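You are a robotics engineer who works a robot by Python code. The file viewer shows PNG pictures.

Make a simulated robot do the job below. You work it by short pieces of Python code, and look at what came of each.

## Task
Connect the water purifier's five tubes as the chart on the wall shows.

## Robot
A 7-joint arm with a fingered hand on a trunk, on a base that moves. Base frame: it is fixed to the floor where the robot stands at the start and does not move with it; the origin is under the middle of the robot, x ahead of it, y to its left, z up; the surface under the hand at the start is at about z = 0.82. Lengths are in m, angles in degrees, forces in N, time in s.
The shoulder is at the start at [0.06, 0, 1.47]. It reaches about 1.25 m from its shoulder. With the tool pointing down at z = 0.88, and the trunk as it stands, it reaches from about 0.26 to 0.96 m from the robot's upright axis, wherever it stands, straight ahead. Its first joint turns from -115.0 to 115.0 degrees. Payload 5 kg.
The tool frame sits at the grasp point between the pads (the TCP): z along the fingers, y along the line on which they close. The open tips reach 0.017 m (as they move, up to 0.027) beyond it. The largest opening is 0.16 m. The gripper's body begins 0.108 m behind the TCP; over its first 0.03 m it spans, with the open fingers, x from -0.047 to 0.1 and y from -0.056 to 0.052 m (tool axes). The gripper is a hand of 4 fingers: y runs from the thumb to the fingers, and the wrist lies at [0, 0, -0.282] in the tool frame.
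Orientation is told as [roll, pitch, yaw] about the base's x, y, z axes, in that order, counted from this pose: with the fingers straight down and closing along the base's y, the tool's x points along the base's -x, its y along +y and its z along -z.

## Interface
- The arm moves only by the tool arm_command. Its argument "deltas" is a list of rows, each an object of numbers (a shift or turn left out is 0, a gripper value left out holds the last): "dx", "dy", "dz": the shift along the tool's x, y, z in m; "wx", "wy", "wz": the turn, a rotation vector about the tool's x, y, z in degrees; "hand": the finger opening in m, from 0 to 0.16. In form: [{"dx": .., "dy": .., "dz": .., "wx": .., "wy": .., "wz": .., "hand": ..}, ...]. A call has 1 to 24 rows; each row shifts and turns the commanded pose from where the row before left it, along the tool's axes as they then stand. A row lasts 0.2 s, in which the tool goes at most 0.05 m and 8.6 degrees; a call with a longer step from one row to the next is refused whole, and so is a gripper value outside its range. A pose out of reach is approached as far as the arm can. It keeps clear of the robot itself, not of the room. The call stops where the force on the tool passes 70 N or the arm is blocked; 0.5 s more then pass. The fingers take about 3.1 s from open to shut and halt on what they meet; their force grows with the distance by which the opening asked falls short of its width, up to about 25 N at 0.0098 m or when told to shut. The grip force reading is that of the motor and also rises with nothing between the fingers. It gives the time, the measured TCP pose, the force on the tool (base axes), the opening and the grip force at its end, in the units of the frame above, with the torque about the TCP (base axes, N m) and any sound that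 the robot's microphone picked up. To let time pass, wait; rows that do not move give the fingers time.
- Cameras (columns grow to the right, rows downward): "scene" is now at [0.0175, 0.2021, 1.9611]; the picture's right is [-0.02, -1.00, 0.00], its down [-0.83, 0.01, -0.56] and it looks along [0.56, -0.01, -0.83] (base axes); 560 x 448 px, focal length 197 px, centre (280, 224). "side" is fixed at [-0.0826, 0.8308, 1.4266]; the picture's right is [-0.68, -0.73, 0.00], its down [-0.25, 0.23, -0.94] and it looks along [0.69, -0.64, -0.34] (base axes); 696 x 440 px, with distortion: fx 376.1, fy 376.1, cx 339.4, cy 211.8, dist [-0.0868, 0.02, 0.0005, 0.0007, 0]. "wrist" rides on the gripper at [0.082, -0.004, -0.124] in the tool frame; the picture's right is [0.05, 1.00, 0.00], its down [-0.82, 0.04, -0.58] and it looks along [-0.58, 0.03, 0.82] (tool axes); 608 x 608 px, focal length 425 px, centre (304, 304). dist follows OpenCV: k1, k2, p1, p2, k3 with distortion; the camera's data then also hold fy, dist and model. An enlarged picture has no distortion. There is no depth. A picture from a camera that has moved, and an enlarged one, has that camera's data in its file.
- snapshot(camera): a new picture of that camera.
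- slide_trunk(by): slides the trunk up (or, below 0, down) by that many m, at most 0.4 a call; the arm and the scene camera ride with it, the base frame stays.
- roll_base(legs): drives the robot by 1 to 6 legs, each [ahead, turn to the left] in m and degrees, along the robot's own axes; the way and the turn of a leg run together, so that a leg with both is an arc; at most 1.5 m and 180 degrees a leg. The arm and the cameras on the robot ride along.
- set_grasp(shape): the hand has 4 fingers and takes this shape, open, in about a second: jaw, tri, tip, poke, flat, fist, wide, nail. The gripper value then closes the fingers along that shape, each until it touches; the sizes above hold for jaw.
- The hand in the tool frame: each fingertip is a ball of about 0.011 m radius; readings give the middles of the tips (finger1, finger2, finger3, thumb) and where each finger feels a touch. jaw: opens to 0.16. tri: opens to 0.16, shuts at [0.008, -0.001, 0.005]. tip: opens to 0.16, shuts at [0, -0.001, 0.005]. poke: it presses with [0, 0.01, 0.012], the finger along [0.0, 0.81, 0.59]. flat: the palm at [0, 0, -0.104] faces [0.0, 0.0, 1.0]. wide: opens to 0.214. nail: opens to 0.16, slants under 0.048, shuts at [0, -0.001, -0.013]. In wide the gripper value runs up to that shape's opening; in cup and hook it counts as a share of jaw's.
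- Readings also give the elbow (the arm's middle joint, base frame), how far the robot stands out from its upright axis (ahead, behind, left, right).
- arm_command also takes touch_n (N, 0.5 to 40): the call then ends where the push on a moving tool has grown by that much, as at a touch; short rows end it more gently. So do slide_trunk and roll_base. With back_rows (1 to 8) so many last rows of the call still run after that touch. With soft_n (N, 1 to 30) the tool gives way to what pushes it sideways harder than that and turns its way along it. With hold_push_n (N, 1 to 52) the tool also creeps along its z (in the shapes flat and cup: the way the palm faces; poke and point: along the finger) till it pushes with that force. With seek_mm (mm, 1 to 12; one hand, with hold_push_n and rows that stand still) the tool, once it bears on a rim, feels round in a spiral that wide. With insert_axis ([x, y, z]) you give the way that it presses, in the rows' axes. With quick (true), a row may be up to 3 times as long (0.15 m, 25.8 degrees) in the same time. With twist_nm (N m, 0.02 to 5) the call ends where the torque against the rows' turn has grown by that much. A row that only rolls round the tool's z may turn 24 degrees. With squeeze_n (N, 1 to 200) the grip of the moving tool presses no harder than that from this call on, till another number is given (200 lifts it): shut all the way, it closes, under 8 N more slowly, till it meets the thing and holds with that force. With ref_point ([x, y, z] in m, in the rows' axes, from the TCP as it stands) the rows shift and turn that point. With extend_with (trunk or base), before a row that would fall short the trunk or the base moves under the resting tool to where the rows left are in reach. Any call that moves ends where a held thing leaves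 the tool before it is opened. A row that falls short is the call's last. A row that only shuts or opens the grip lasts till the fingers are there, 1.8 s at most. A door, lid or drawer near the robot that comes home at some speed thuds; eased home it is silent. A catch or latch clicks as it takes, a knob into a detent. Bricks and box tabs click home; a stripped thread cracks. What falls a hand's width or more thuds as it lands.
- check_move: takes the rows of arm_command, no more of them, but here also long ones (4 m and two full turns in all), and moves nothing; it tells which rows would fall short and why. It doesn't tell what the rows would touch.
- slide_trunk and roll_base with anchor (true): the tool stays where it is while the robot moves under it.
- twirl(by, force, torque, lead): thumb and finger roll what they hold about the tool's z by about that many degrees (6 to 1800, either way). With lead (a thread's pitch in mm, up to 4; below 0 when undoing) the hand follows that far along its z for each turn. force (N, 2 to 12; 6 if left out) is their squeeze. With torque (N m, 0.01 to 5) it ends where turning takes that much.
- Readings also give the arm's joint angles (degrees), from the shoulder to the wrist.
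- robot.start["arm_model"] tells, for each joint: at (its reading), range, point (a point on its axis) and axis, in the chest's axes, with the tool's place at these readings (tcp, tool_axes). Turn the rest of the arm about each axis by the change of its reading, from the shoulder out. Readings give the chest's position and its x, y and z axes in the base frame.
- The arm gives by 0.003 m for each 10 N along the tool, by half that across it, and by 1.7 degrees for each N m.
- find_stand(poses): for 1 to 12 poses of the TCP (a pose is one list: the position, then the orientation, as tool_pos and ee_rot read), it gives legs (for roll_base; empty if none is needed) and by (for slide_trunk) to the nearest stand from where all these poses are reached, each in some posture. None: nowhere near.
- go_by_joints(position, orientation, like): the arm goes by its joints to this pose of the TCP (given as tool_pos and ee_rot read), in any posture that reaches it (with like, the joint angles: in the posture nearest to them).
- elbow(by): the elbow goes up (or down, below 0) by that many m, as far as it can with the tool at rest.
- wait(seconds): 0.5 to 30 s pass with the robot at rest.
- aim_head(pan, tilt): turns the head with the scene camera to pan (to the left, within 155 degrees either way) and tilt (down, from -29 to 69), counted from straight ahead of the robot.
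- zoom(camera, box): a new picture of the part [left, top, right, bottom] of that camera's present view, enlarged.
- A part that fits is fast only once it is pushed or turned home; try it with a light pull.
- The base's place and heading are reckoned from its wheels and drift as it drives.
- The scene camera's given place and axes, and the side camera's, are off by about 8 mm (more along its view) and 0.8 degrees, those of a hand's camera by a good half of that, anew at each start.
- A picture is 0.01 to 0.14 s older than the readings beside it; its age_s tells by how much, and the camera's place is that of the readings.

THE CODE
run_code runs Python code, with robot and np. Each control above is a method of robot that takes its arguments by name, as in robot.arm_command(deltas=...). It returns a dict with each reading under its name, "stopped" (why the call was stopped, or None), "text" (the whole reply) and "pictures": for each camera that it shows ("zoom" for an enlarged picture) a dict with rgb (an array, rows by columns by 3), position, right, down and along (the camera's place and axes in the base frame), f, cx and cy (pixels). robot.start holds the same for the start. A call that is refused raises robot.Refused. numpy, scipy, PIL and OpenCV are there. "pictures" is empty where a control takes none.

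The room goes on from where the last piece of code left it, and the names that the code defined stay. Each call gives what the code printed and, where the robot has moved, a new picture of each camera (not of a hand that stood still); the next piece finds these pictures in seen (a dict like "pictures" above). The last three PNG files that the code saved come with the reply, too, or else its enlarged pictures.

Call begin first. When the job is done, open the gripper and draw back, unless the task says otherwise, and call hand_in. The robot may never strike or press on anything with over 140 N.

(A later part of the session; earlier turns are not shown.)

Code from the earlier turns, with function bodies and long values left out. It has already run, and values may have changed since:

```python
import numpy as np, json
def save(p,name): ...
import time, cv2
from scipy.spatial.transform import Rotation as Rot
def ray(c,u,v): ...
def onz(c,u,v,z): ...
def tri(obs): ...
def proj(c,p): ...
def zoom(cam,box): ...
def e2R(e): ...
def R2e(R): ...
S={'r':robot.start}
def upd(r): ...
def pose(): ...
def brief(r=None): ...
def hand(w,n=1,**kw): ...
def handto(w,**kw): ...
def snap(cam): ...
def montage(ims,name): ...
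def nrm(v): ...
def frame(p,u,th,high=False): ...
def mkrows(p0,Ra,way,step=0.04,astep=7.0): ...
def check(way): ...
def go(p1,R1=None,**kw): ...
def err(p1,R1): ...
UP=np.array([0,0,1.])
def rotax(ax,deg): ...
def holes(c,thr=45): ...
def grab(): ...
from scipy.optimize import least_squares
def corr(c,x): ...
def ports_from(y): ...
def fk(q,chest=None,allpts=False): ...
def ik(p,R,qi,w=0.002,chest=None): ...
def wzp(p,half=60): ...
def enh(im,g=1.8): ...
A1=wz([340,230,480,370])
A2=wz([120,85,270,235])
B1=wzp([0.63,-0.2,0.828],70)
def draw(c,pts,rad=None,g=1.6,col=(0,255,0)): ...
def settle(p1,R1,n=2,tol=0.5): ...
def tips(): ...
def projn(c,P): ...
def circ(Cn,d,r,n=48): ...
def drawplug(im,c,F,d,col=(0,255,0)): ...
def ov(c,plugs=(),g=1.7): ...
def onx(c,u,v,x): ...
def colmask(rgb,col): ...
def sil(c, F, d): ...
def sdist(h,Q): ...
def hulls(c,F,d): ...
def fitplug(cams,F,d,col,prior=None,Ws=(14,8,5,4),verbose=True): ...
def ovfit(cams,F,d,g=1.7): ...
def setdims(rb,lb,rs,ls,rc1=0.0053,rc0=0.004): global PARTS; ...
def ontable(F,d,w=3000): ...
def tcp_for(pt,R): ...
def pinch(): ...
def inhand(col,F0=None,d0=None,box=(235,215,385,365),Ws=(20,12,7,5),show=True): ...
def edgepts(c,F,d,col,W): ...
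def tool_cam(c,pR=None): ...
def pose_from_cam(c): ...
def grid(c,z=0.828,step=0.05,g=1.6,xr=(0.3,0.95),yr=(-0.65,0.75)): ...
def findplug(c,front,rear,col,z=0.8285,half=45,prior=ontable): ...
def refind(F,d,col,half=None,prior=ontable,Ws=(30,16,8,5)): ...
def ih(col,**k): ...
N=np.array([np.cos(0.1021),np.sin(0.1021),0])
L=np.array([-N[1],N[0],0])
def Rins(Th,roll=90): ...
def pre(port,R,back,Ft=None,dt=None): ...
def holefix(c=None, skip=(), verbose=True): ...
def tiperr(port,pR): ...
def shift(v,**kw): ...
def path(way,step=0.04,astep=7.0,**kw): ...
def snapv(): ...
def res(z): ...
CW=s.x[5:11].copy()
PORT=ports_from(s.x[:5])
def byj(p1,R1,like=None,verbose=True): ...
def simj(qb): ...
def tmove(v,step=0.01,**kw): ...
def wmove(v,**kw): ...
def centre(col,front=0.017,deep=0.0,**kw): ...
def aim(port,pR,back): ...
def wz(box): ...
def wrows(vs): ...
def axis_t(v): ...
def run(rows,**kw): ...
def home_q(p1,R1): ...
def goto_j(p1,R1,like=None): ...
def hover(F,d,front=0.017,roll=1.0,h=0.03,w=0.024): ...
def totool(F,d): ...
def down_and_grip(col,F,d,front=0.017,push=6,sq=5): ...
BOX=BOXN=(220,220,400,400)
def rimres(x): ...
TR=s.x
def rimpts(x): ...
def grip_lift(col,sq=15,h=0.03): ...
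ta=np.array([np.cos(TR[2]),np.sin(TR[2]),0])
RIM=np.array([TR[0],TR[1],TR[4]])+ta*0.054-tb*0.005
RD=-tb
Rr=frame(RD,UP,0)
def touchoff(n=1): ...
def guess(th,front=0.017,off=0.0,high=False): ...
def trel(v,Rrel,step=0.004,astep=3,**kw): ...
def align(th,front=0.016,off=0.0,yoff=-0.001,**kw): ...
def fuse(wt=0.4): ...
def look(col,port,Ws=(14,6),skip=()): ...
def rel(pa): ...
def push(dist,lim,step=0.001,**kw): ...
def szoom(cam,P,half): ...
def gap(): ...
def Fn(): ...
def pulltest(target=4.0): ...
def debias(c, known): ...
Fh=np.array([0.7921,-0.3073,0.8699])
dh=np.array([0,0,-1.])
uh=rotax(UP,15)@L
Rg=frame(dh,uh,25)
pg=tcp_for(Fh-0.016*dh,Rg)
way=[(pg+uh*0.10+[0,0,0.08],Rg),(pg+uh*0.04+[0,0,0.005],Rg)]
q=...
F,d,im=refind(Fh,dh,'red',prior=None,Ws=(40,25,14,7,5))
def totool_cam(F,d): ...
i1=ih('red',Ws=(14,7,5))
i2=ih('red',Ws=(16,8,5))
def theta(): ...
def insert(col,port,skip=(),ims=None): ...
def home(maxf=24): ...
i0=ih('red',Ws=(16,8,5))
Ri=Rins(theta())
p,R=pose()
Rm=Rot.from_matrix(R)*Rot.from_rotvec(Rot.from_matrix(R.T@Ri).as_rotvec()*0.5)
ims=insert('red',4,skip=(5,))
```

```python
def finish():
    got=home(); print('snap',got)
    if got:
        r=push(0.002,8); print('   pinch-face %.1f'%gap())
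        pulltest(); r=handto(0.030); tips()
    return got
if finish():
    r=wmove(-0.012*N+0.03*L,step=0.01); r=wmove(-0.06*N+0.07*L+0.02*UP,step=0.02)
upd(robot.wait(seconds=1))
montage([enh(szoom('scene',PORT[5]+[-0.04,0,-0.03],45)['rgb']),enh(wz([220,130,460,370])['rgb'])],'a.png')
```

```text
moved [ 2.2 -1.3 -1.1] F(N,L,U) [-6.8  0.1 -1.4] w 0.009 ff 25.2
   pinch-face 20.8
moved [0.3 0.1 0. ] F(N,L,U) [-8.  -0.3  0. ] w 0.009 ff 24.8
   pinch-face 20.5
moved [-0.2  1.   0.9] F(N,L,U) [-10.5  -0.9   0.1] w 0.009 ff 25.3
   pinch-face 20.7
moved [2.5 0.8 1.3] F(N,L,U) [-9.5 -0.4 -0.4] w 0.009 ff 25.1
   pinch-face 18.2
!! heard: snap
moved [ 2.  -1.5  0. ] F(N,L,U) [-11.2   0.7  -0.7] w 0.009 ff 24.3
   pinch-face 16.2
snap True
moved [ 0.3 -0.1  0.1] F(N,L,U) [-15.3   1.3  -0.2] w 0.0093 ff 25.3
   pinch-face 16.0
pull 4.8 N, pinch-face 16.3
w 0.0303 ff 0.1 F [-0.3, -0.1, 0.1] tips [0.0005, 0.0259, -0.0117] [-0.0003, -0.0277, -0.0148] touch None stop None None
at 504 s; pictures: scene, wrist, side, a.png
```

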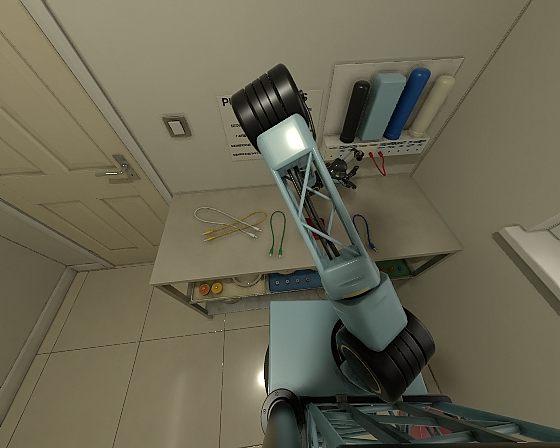

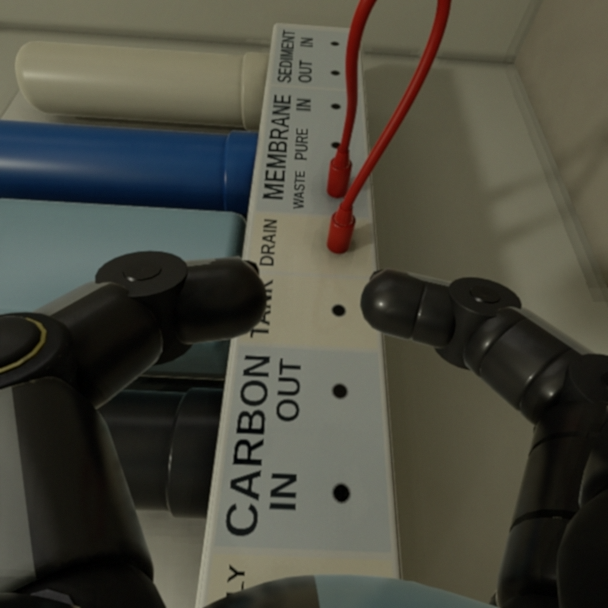

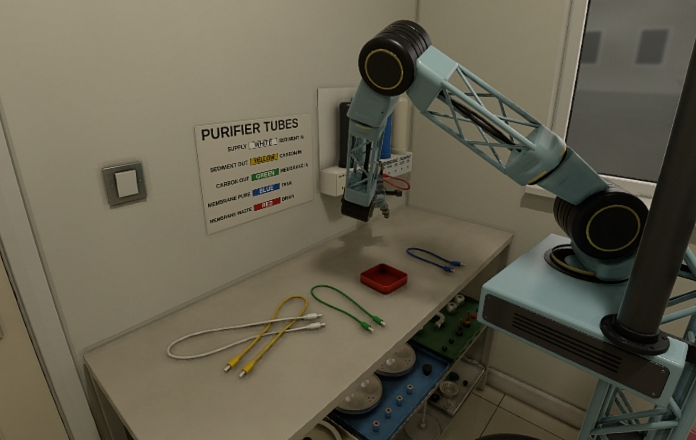

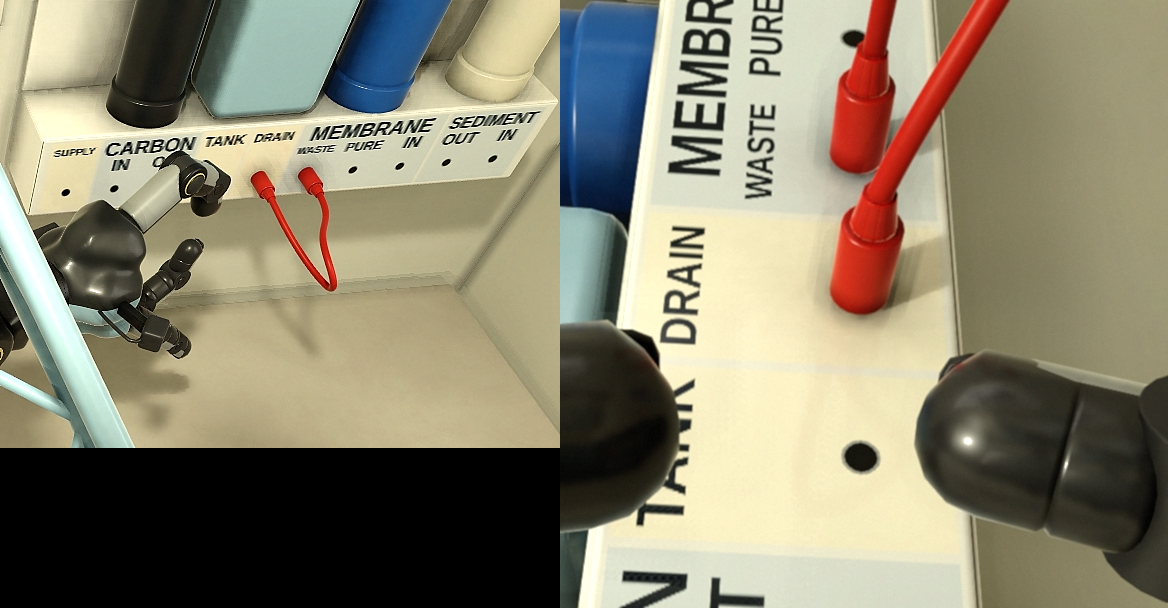

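```python
r=wmove(-0.14*N+0.02*UP,step=0.03)
Rg=frame(-N,UP,-5)
q,e=home_q([0.50,-0.22,1.0],Rg); print(q.round(0),e); simj(q)
R1=frame(N,UP,0); q1_,e=home_q([0.55,-0.12,1.02],R1); print(q1_.round(0)); simj(q1_)
```

```text
[ 30.  16.   2. 130.   4.  30.  52.] 0.0003928172766419998
tcp range [ 0.4137 -0.2661  0.9508] [ 0.6252 -0.1761  1.0858]
[  14.   16.    0.  125.    0.   39. -110.]
tcp range [ 0.4637 -0.2384  0.9737] [ 0.6252 -0.12    1.0858]
at 506 s; pictures: scene, wrist, side
```

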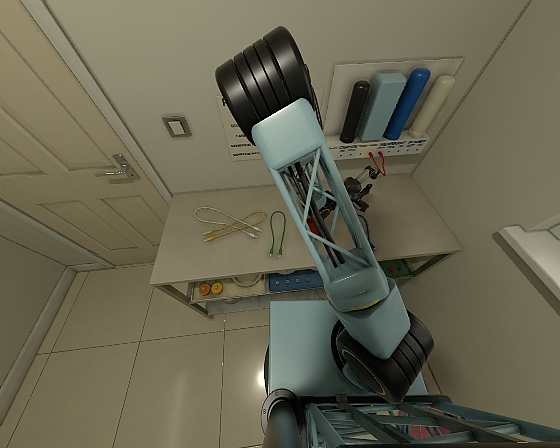

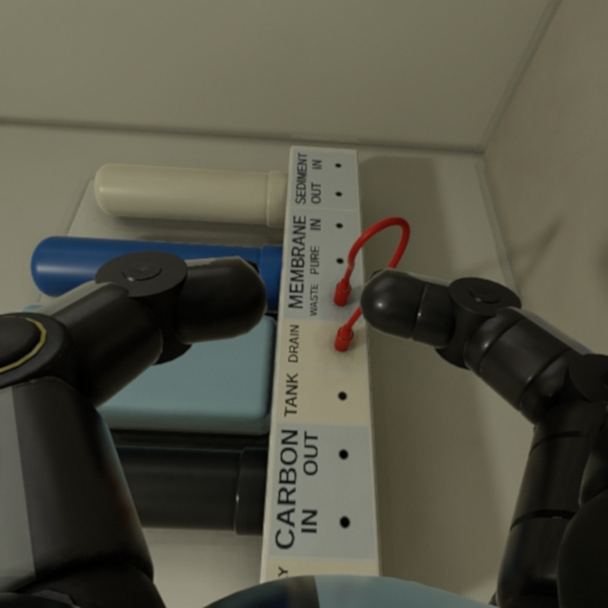

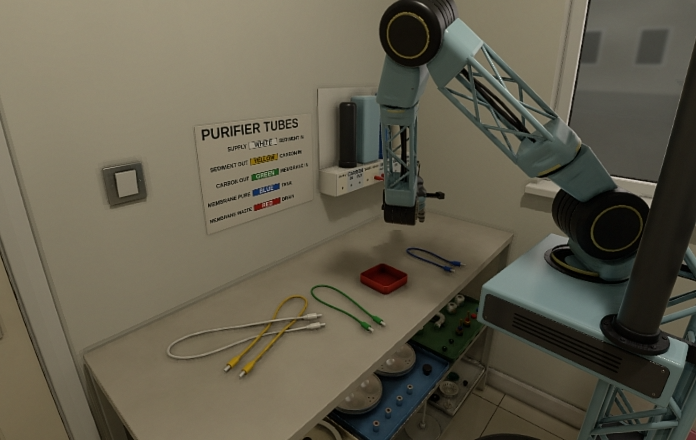

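```python
goto_j([0.50,-0.22,1.02],Rg)
r=go([0.47,-0.22,0.92],frame(-N,UP,-15)); handto(0.10); upd(robot.wait(seconds=0.5)); brief()
c=corr(snap('wrist'),CW); montage([grid(c)],'a.png')
```

```text
q [ 29.  14.   1. 129.   4.  33.  52.] 0.0
tcp range [ 0.4159 -0.2673  0.9649] [ 0.6252 -0.1761  1.0858]
t 511.4 pos [0.5005, -0.219, 1.0201] rot [0.0, 4.8, -174.4] F [-0.4, -0.3, 1.4] T [0.0, -0.02, -0.01] w 0.0302 ff 0.1 stop None
   q [27.1, 13.5, -1.1, 129.2, 5.3, 33.4, 51.9] elbow [0.2011, -0.0735, 1.6399]
t 515.4 pos [0.4685, -0.2214, 0.919] rot [0.0, 15.2, -173.6] F [0.4, 1.0, 0.6] T [0.02, 0.01, 0.01] w 0.0956 ff 0.0 stop None
   q [48.2, 22.1, 15.5, 140.5, 30.8, 7.6, 19.1] elbow [0.2223, -0.1618, 1.6123]
at 515 s; pictures: scene, wrist, side, a.png
```

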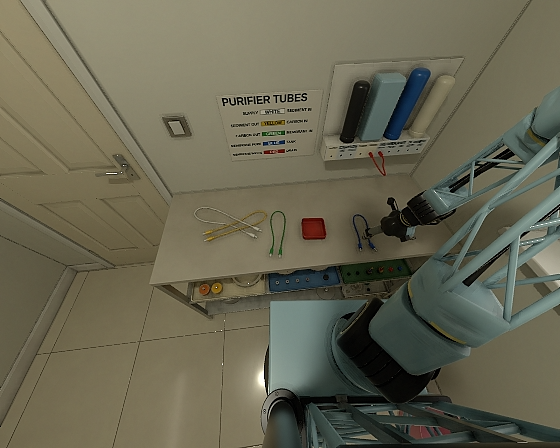

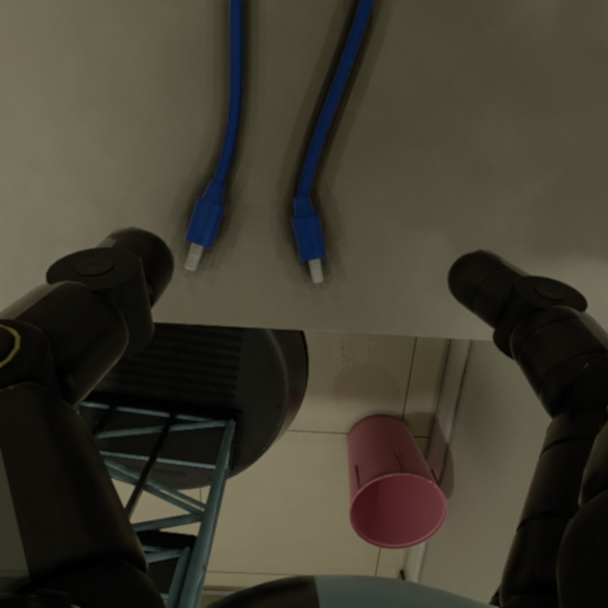

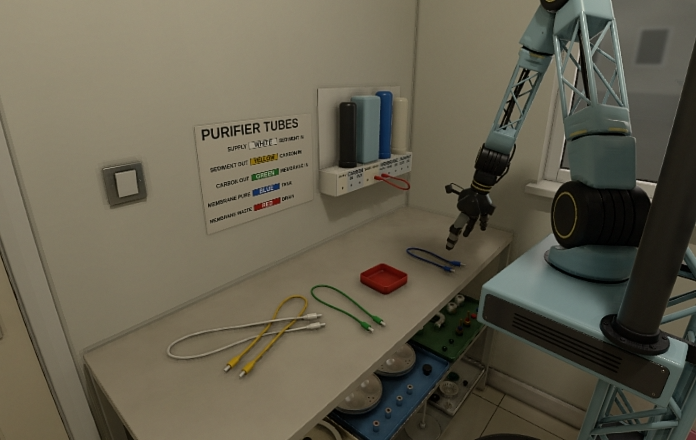

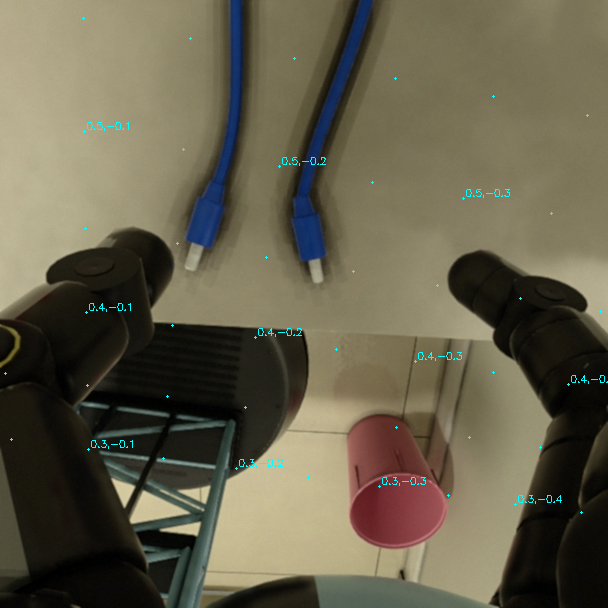

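```python
F,d,im=findplug(c,(198,241),(212,201),'blue',half=52)
r=go([0.47,-0.19,0.93],frame(nrm([d[0],d[1],0]),UP,0)); brief()
hover(F,d,roll=0.3,front=0.013); brief()
ims=down_and_grip('blue',F,d,front=0.013)
ims.append(grip_lift('blue',sq=20)); touchoff(2); montage(ims,'a.png')
```

```text
fit [ 0.4541 -0.1632  0.8364] [-0.9652  0.1869  0.1827] n [204] med 0.8
t 516.9 pos [0.4721, -0.1896, 0.9304] rot [0.3, 0.1, 168.7] F [-0.1, 0.6, 0.1] T [0.04, -0.04, -0.02] w 0.0956 ff 0.0 stop None
   q [12.7, 22.1, -13.3, 134.1, 11.3, 24.5, 65.9] elbow [0.277, -0.0602, 1.6122]
t 520.5 pos [0.4654, -0.1658, 0.8503] rot [0.4, 0.0, 169.0] F [0.8, 0.1, 0.5] T [-0.02, -0.01, 0.04] w 0.0247 ff 0.0 stop None
   q [15.1, 31.3, -7.7, 136.2, 16.2, 13.2, 63.4] elbow [0.3456, -0.0818, 1.572]
fit [ 0.454  -0.1623  0.8316] [-0.9703  0.188   0.1525] n [146] med 0.3
STOPPED stopped in row 7: the force on the tool changed by as much as was asked; the commanded pos
w 0.0244 ff 0.2 F [0.2, 1.0, 1.3] tips [0.0003, 0.0218, -0.0121] [0.0005, -0.0255, -0.0138] touch [None, None, None, [-0.0003, -0.0243, -0.0013]] stop stopped in row 7: the force on the tool changed by as much as was asked; the commanded pose now lies on the row's line, as far along as the tool got None
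[ 0.4686 -0.1656  0.8314]
w 0.0115 ff 5.3 F [-1.3, -3.4, 7.0] tips [0.0001, 0.0144, -0.0118] [0.0006, -0.0195, -0.0149] touch [[0.0295, 0.1143, 0.0009], [0.0004, 0.0067, -0.0105], [-0.0296, 0.1165, 0.0013], [0.0, -0.0082, -0.0125]] stop None None
w 0.0091 ff 19.9 F [0.0, 0.7, 0.0] tips [-0.0002, 0.0136, -0.0129] [0.0, -0.018, -0.0151] touch [None, [0.0004, 0.0063, -0.0117], None, [0.0007, -0.0081, -0.0129]] stop None None
inhand F [-0.0148 -0.0014 -0.0132] d [-0.9757  0.0218 -0.2179] theta -12.6 yaw 1.3 front 14.4 off [-0.6799 -0.7212  2.9724] n 108
touch mid [ -0.225  -0.975 -11.85 ] -> offset [-0.3937  2.0125]
at 528 s; pictures: scene, wrist, side, a.png
```

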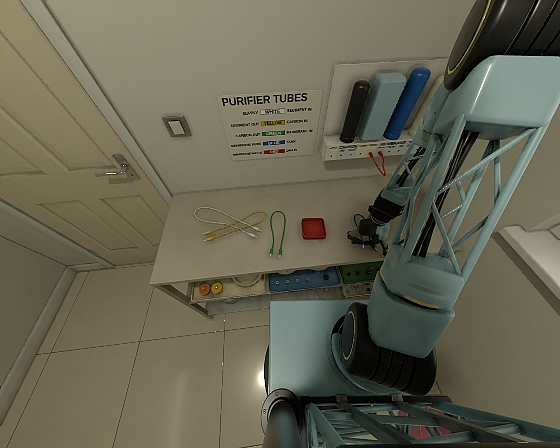

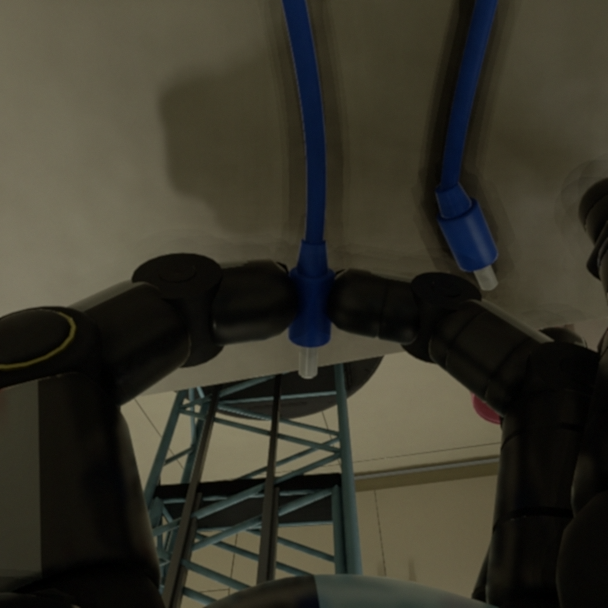

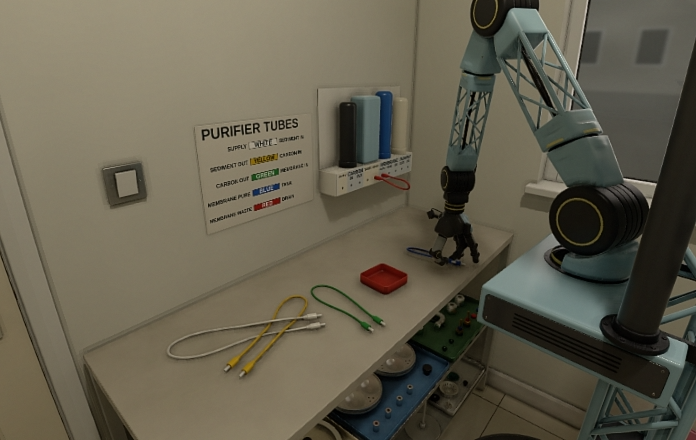

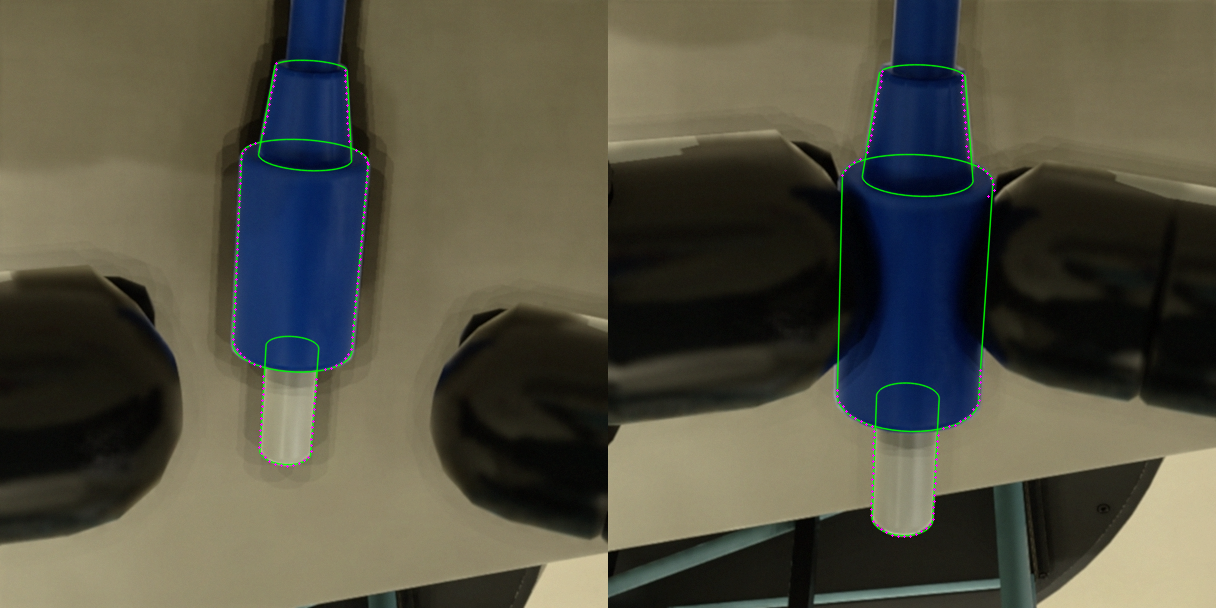

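```python
p,R=pose()
r=path([([0.54,-0.17,0.98],R),([0.60,-0.15,1.17],frame(nrm([-1,-0.6,0]),UP,0))],step=0.025,astep=5); brief(); touchoff()
s0=enh(zoom('side',[330,120,490,300])['rgb'])
r=path([([0.67,0.08,1.17],Rr)],step=0.025,astep=5); brief(); touchoff()
i0=ih('blue')
montage([s0,enh(zoom('side',[270,120,430,320])['rgb'])],'a.png')
```

```text
t 532.1 pos [0.5971, -0.1482, 1.171] rot [0.6, -0.1, -149.2] F [0.4, 0.2, -0.1] T [-0.05, 0.02, 0.01] w 0.0084 ff 20.1 stop None
   q [5.8, 11.1, -10.6, 109.5, 1.8, 59.3, 42.1] elbow [0.1959, -0.0233, 1.6505]
touch mid [  0.05  -0.35 -12.65] -> offset [0.0875 0.6125]
t 535.8 pos [0.6717, 0.0793, 1.1691] rot [-0.1, 0.4, -89.5] F [0.4, -0.2, -0.2] T [0.03, -0.02, -0.01] w 0.0084 ff 20.0 stop None
   q [-3.5, 17.4, 4.6, 100.7, -1.1, 62.1, 7.9] elbow [0.2493, 0.0138, 1.6288]
touch mid [ -0.85  -1.2  -11.85] -> offset [-1.4875  2.0125]
inhand F [-0.0155 -0.0013 -0.0126] d [-0.9571  0.0241 -0.2888] theta -16.8 yaw 1.4 front 14.7 off [-1.4282 -0.66    4.6785] n 108
at 537 s; pictures: scene, wrist, side, a.png
```

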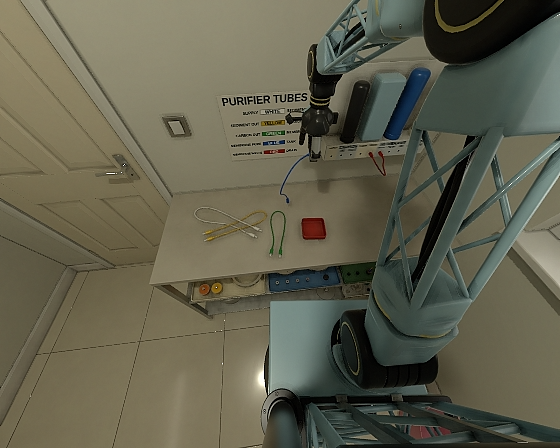

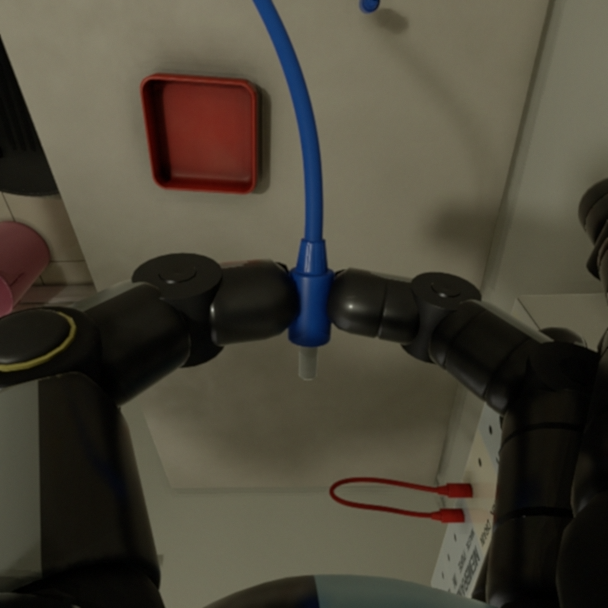

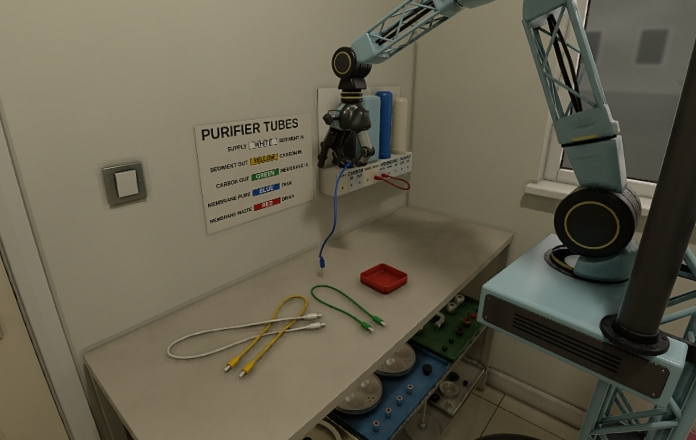

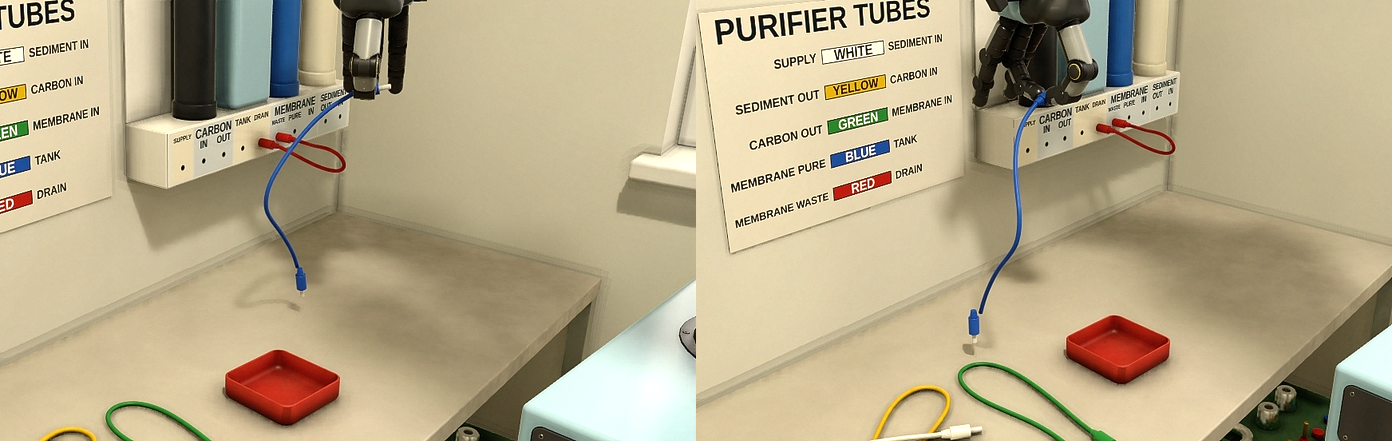

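```python
r=path([([0.67,0.03,1.05],Rr),([0.64,0.02,0.92],Rr),(tcp_for(RIM+[0,0,0.03],Rr),Rr)],step=0.025,astep=5); brief(); tips()
i0=ih('blue')
c=corr(snap('wrist'),CW); im=ov(c); cv2.polylines(im,[np.round(projn(c,rimpts(TR))).astype(np.int32)],True,(0,255,0),1)
montage([i0,im],'a.png')
```

```text
t 545.4 pos [0.6139, 0.0365, 0.8666] rot [-0.1, 0.0, -89.6] F [-0.6, 0.3, -0.1] T [0.03, -0.01, -0.01] w 0.0083 ff 19.8 stop None
   q [-2.2, 35.4, 1.8, 120.0, -2.5, 24.8, 5.5] elbow [0.3832, 0.0148, 1.5462]
w 0.0083 ff 19.8 F [-0.6, 0.3, -0.1] tips [0.0004, 0.0144, -0.0118] [0.0007, -0.0168, -0.0137] touch [None, [0.0001, 0.0056, -0.0118], None, [-0.0001, -0.0075, -0.0122]] stop None None
inhand F [-0.0171 -0.0012 -0.0107] d [-0.9555  0.0277 -0.2937] theta -17.1 yaw 1.6 front 15.6 off [-2.1214 -0.618   6.8435] n 104
at 546 s; pictures: scene, wrist, side, a.png
```

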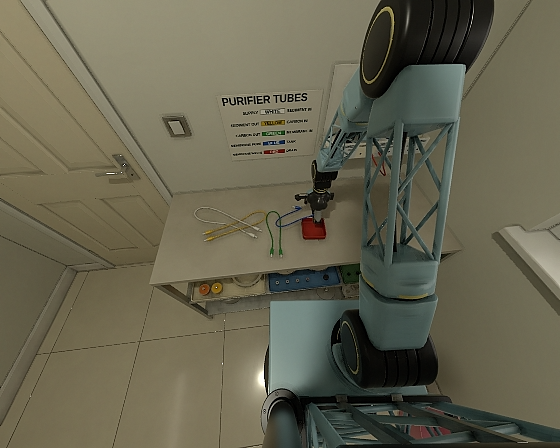

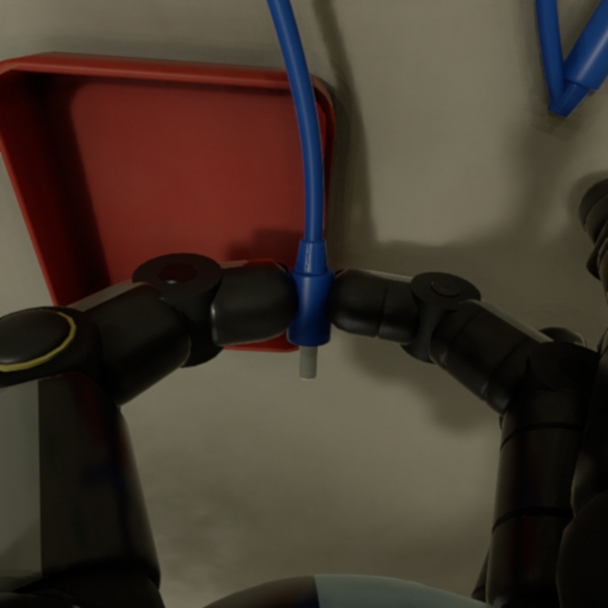

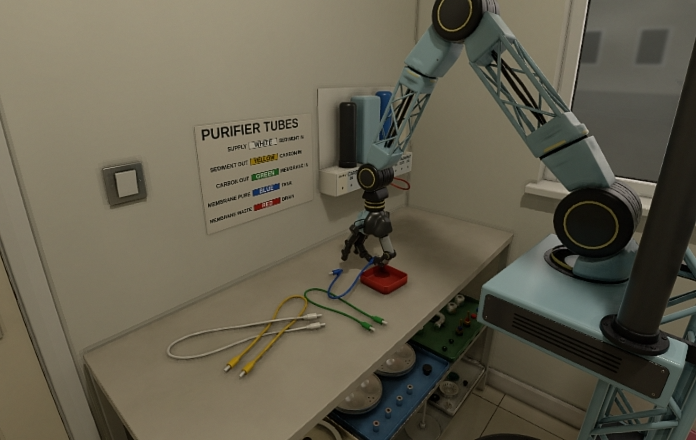

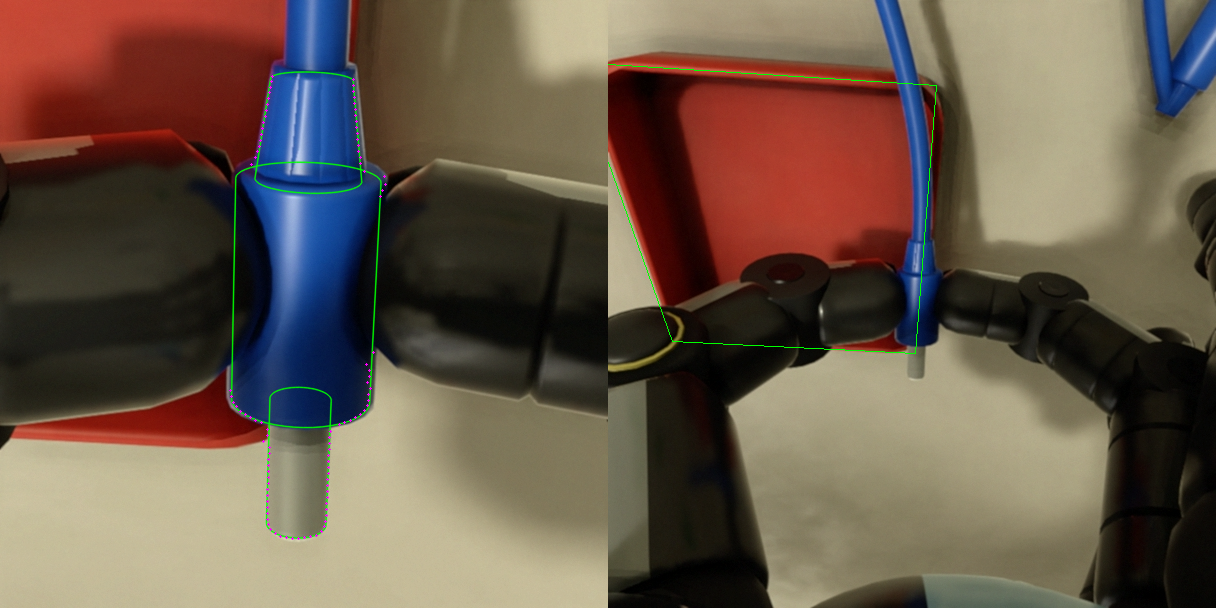

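```python
def _edge0(c,F,d,col,W):
    if '_pre' not in c or c['_pre'][0]!=col:
        rgb=cv2.GaussianBlur(np.asarray(c['rgb']).astype(np.float32),(0,0),1.2)
        c['_pre']=(col,rgb,colmask(rgb,col) if col!='white' else None)
    _,rgb,m=c['_pre']
    pts,hs=sil(c,F,d);E=[];t=np.arange(-W-4,W+4.1,1.0);Hh,Ww=rgb.shape[:2]
    pc=proj(c,F-0.034*d); rc=1.1*0.0037*c['f']/((F-c['position'])@c['along'])
    for k,q,n in pts:
        if k==2 and np.linalg.norm(q-pc)<rc: continue
        if k==0 and S.get('nostem'): continue
        xy=q+np.outer(t,n)-.5
        if xy.min()<1 or xy[:,0].max()>Ww-2 or xy[:,1].max()>Hh-2: continue
        X=xy.astype(np.float32)[None]
        pr=cv2.remap(rgb,X[...,0],X[...,1],cv2.INTER_LINEAR)[0]
        gm=np.linalg.norm(np.gradient(pr,axis=0),axis=1); wt=(np.abs(t)<=W)*(1-0.4*(t/W)**2)
        if k==0 or col=='white':
            dv=-np.gradient(pr.mean(1)); sc=np.abs(dv) if col=='white' else np.maximum(dv,-0.6*dv); i=np.argmax(sc*wt)
            if sc[i]<1.3: continue
        else:
            dv=-np.gradient(cv2.remap(m.astype(np.float32),X[...,0],X[...,1],cv2.INTER_LINEAR)[0]); i=np.argmax(dv*wt)
            if dv[i]<0.08: continue
            sc=gm; i=i-3+np.argmax(gm[i-3:i+4])
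        if i<1 or i>len(t)-2: continue
        o=0.5*(sc[i-1]-sc[i+1])/(sc[i-1]-2*sc[i]+sc[i+1]-1e-9)
        E.append((k,q+(t[i]+np.clip(o,-1,1))*n))
    return E
for zz,FF,dd,cc in [(A1,[0.6255,-0.1876,0.8292],[0.02,1,0],'red'),(B1,[0.6255,-0.1866,0.8292],[0.02,1,0],'red'),(A2,[0.57,-0.3431,0.8304],[-1,0.05,0],'blue')]:
    fitplug([dict(zz)],FF,dd,cc)
i0=ih('blue'); touchoff(3)
montage([i0],'a.png')
```

```text
fit [ 0.6242 -0.1892  0.833 ] [ 0.0282  0.9982 -0.0522] n [129] med 0.71
fit [ 0.6242 -0.1866  0.8304] [ 0.0179  0.9998 -0.0014] n [142] med 0.32
fit [ 0.5696 -0.3406  0.8392] [-0.9891  0.0782  0.1244] n [140] med 0.59
Traceback (most recent call last):
  File "code25", line 5, in inhand
    Ft,dt=fitplug([zt],F0,d0,col,Ws=Ws,verbose=False)
          ~~~~~~~^^^^^^^^^^^^^^^^^^^^^^^^^^^^^^^^^^^^
  File "code20", line 64, in fitplug
    Es=[edgepts(c,F,d,col,W) for c in cams]
        ~~~~~~~^^^^^^^^^^^^^
  File "code25", line 12, in edgepts
    E=_edge0(c,F,d,col,W)
  File "code84", line 22, in _edge0
    sc=gm; i=i-3+np.argmax(gm[i-3:i+4])
                 ~~~~~~~~~^^^^^^^^^^^^^
ValueError: attempt to get argmax of an empty sequence
at 546 s; pictures: 571_zoom.png
```

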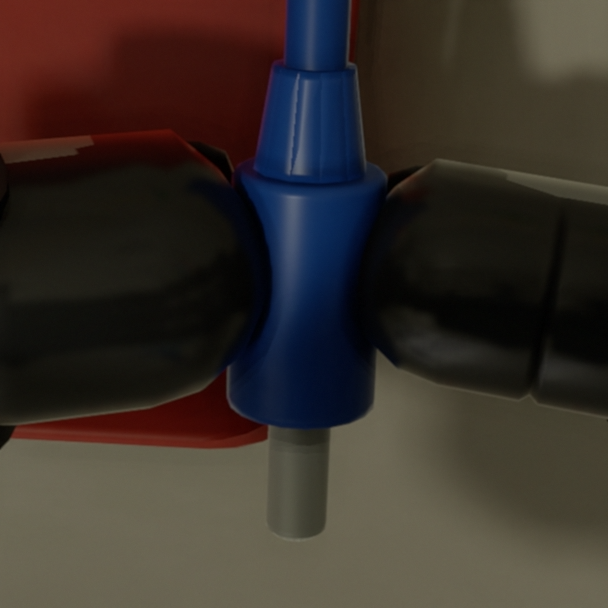

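```python
import inspect
def _edge0(c,F,d,col,W):
    if '_pre' not in c or c['_pre'][0]!=col:
        rgb=cv2.GaussianBlur(np.asarray(c['rgb']).astype(np.float32),(0,0),1.2)
        c['_pre']=(col,rgb,colmask(rgb,col).astype(np.float32) if col!='white' else None)
    _,rgb,m=c['_pre']
    pts,hs=sil(c,F,d);E=[];t=np.arange(-W-4,W+4.1,1.0);Hh,Ww=rgb.shape[:2]
    pc=proj(c,F-0.034*d); rc=1.1*0.0037*c['f']/((F-c['position'])@c['along']); wt=(np.abs(t)<=W)*(1-0.4*(t/W)**2)
    for k,q,n in pts:
        if k==2 and np.linalg.norm(q-pc)<rc: continue
        if k==0 and S.get('nostem'): continue
        xy=q+np.outer(t,n)-.5
        if xy.min()<1 or xy[:,0].max()>Ww-2 or xy[:,1].max()>Hh-2: continue
        X=xy.astype(np.float32)[None]
        pr=cv2.remap(rgb,X[...,0],X[...,1],cv2.INTER_LINEAR)[0]
        gm=np.linalg.norm(np.gradient(pr,axis=0),axis=1)
        if k==0 or col=='white':
            dv=-np.gradient(pr.mean(1)); sc=np.abs(dv) if col=='white' else np.maximum(dv,-0.6*dv); i=np.argmax(sc*wt)
            if (sc*wt)[i]<1.0: continue
        else:
            dv=-np.gradient(cv2.remap(m,X[...,0],X[...,1],cv2.INTER_LINEAR)[0]); i=np.argmax(dv*wt)
            if (dv*wt)[i]<0.06: continue
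            sc=gm; i=i-3+np.argmax(gm[i-3:i+4])
        if i<1 or i>len(t)-2: continue
        o=0.5*(sc[i-1]-sc[i+1])/(sc[i-1]-2*sc[i]+sc[i+1]-1e-9)
        E.append((k,q+(t[i]+np.clip(o,-1,1))*n))
    return E
dims=np.array([0.0074,0.0238,0.0032,0.0145]);setdims(*dims)
data=[(dict(A1),np.array([0.6255,-0.1876,0.8292]),nrm([0.02,1,0]),'red'),(dict(B1),np.array([0.6255,-0.1866,0.8292]),nrm([0.02,1,0]),'red'),(dict(A2),np.array([0.57,-0.3431,0.8304]),nrm([-1,0.05,0]),'blue')]
st=[fitplug([c],F,d,cc) for c,F,d,cc in data]
for W in (6,4):
    EE=[edgepts(c,F,d,cc,W) for (c,_,_,cc),(F,d) in zip(data,st)]
    def un(x):
        o=[]
        for j,(F,d) in enumerate(st):
            y=x[5*j:5*j+5];a=nrm(np.cross(d,UP));o.append((F+y[:3]*1e-3,nrm(d+0.03*(a*y[3]+UP*y[4]))))
        return o,dims+x[15:19]*1e-3
    def f(x):
        o,dm=un(x);setdims(*dm);r=[]
        for (F1,d1),E,(c,_,_,_) in zip(o,EE,data):
            hs=hulls(c,F1,d1)
            for k in range(2): r.append(sdist(hs[k],np.array([e[1] for e in E if e[0]==k])))
            r.append([(F1[2]-0.8202-dm[0])*5000,d1[2]*300])
        return np.r_[np.concatenate(r),x*0.1]
    s=least_squares(f,np.zeros(19),loss='soft_l1',jac=lambda x:np.array([(f(x+e*0.05)-f(x-e*0.05))/0.1 for e in np.eye(19)]).T,max_nfev=15)
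    st,dims=un(s.x);setdims(*dims);print([np.r_[a,b] for a,b in st],dims*1000,np.median(np.abs(s.fun)))
i0=ih('blue'); touchoff(3)
montage([i0,ov(data[2][0],[st[2]])],'a.png')
```

```text
fit [ 0.6257 -0.1874  0.8286] [ 0.0113  0.9999 -0.0021] n [130] med 0.45
fit [ 0.6272 -0.1857  0.8277] [-0.0175  0.9993  0.032 ] n [144] med 0.25
fit [ 0.5697 -0.3428  0.8317] [-0.999   0.0452  0.0045] n [148] med 0.33
[array([ 0.6261, -0.1871,  0.8276,  0.0113,  0.9999, -0.0011]), array([ 0.6278, -0.1858,  0.8271,  0.0137,  0.9999,  0.0017]), array([ 0.57  , -0.3433,  0.8298, -0.999 ,  0.0443,  0.0018])] [ 7.4619 23.519   3.2214 14.6948] 0.3799078527381994
[array([ 0.6261, -0.1871,  0.8276,  0.0107,  0.9999, -0.0014]), array([ 0.6279, -0.1858,  0.8269,  0.013 ,  0.9999,  0.0025]), array([ 0.5701, -0.3434,  0.8295, -0.999 ,  0.0444,  0.0021])] [ 7.4748 23.5746  3.2207 14.7081] 0.38723435400982
inhand F [-0.0145 -0.0014 -0.0133] d [-0.969   0.0299 -0.2454] theta -14.2 yaw 1.7 front 14.1 off [-0.8179 -0.7821  3.1341] n 106
touch mid [  0.0667  -1.0333 -12.1833] -> offset [0.1167 1.4292]
at 547 s; pictures: scene, wrist, side, a.png
```

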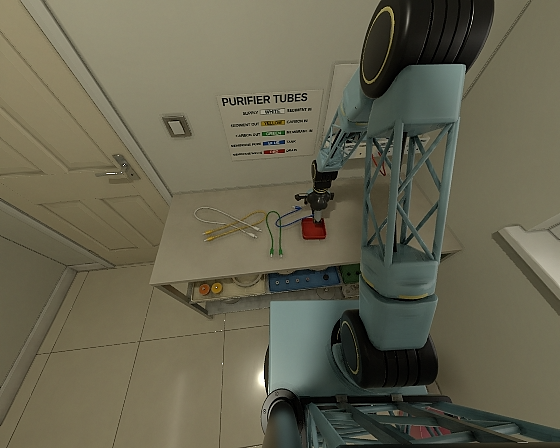

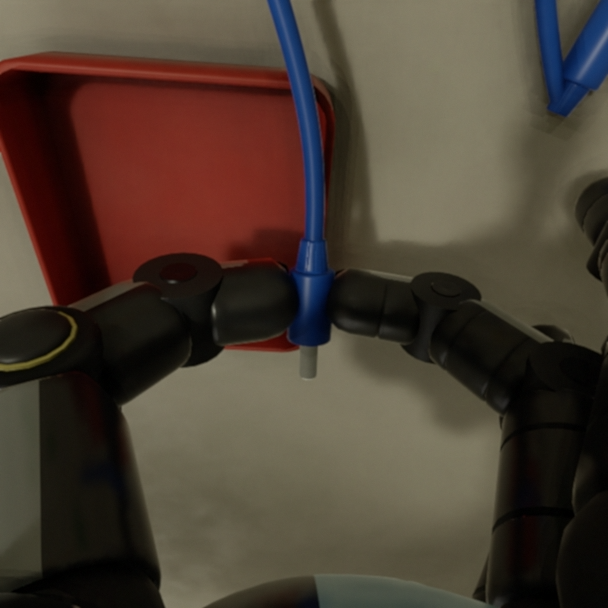

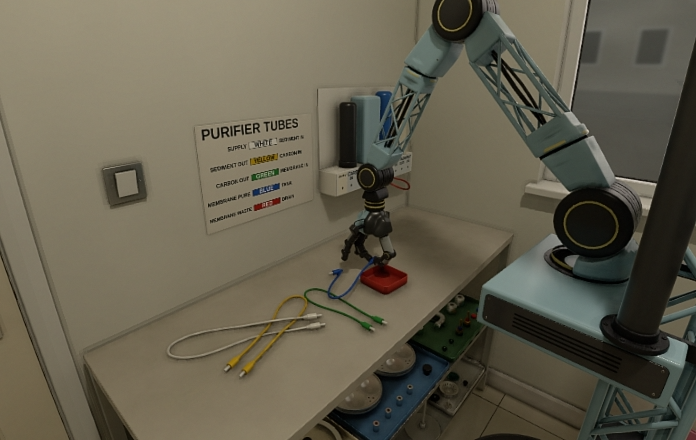

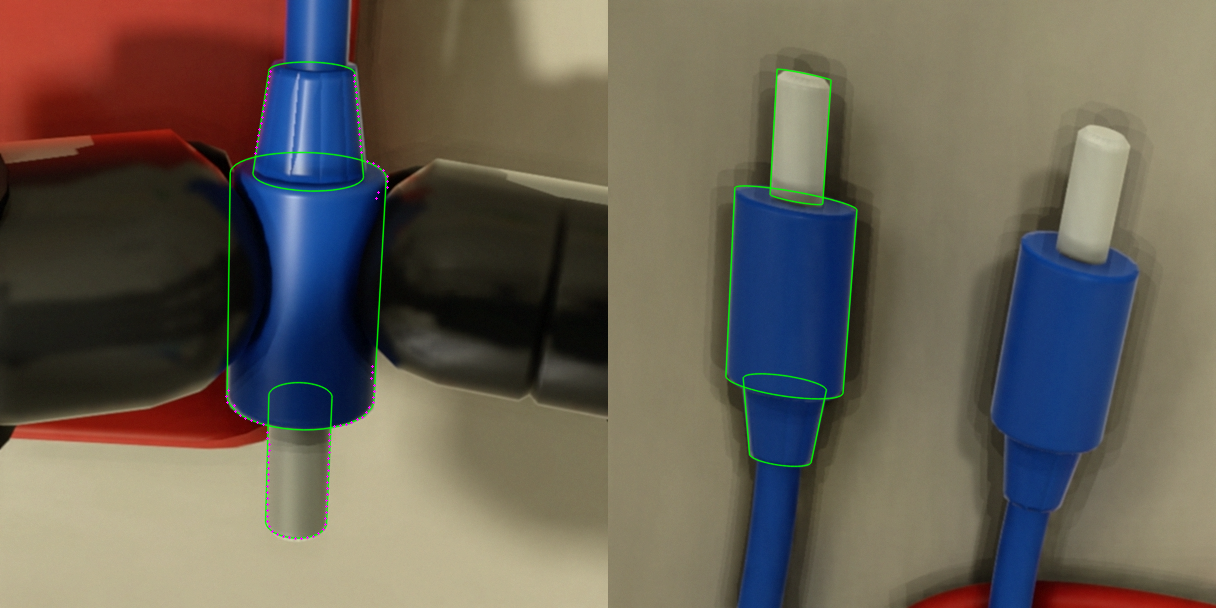

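```python
TZ=0.8205
hand(0.0,squeeze_n=8)
p,R=pose(); ax=p+R@(S['Ft']-0.014*S['dt']); print((ax-RIM)@ta)
r=wmove(-ta*((ax-RIM)@ta)+[0,0,-0.012],step=0.005)
r=wmove([0,0,-0.012],step=0.002,touch_n=2); tips(); print(pinch()-RIM)
r=hand(0.0,squeeze_n=3); tips()
pc=pinch(); Rt=rotax(RD,5)@frame(RD,UP,42); Rh=frame(RD,UP,10)
r=path([(tcp_for([pc[0],pc[1],RIM[2]+0.010],Rh),Rh)],step=0.003,astep=3); tips(); print(pinch()-RIM)
guess(8,0.015,0.001); i0=ih('blue',Ws=(30,16,8,5))
r=path([(tcp_for([pc[0],pc[1],RIM[2]+0.0085],Rt),Rt)],step=0.003,astep=3); tips(); print(pinch()-RIM); brief()
touchoff(3)
S['nostem']=True; guess(40,0.017,0.0); i1=ih('blue',Ws=(30,16,8,5)); montage([i0,i1,enh(zoom('side',[340,230,420,300])['rgb'])],'a.png')
```

```text
-0.0019376499850329682
STOPPED stopped in row 5: the force on the tool changed by as much as was asked; the commanded pos
w 0.0097 ff 7.9 F [0.6, -0.6, 0.3] tips [0.0004, 0.0144, -0.0118] [0.0005, -0.0177, -0.014] touch [None, [-0.0007, 0.0057, -0.0109], None, [0.0001, -0.0078, -0.0124]] stop stopped in row 5: the force on the tool changed by as much as was asked; the commanded pose now lies on the row's line, as far along as the tool got None
[ 0.0017 -0.0006  0.0148]
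w 0.0097 ff 3.6 F [0.1, -0.2, 0.5] tips [0.0004, 0.0144, -0.0118] [0.0005, -0.0177, -0.014] touch [None, [-0.0004, 0.0063, -0.0115], None, [-0.0003, -0.008, -0.0116]] stop None None
w 0.0089 ff 2.8 F [-0.5, -0.4, 0.8] tips [0.0004, 0.0144, -0.0118] [0.0005, -0.0177, -0.014] touch [None, [0.0002, 0.0056, -0.0115], None, [0.0004, -0.0087, -0.0142]] stop None None
[ 0.001  -0.      0.0092]
inhand F [-0.0156 -0.0015 -0.0099] d [-0.9869  0.0166  0.1603] theta 9.2 yaw 1.0 front 15.9 off [ 0.0812 -0.8135  0.5841] n 72
w 0.0068 ff 2.6 F [-0.1, -0.4, 1.0] tips [0.0003, 0.0119, -0.0125] [-0.0003, -0.0174, -0.0145] touch [None, [-0.0007, 0.0065, -0.0147], None, [-0.0003, -0.0084, -0.0141]] stop None None
[ 0.002  -0.002   0.0082]
t 555.3 pos [0.6182, 0.025, 0.8472] rot [6.7, -41.9, -94.0] F [-0.1, -0.4, 1.0] T [0.0, 0.0, -0.03] w 0.0068 ff 2.6 stop None
   q [-51.3, 54.2, -36.8, 115.0, -20.0, 33.1, 43.5] elbow [0.3448, 0.3155, 1.4299]
touch mid [ -0.4667  -1.4667 -14.1833] -> offset [-0.8167 -2.0708]
inhand F [-0.0059 -0.0033 -0.0172] d [-0.9373 -0.2193  0.2707] theta 16.1 yaw -12.7 front 4.9 off [-1.3187 -1.2292 -5.5611] n 25
at 557 s; pictures: scene, wrist, side, a.png
```

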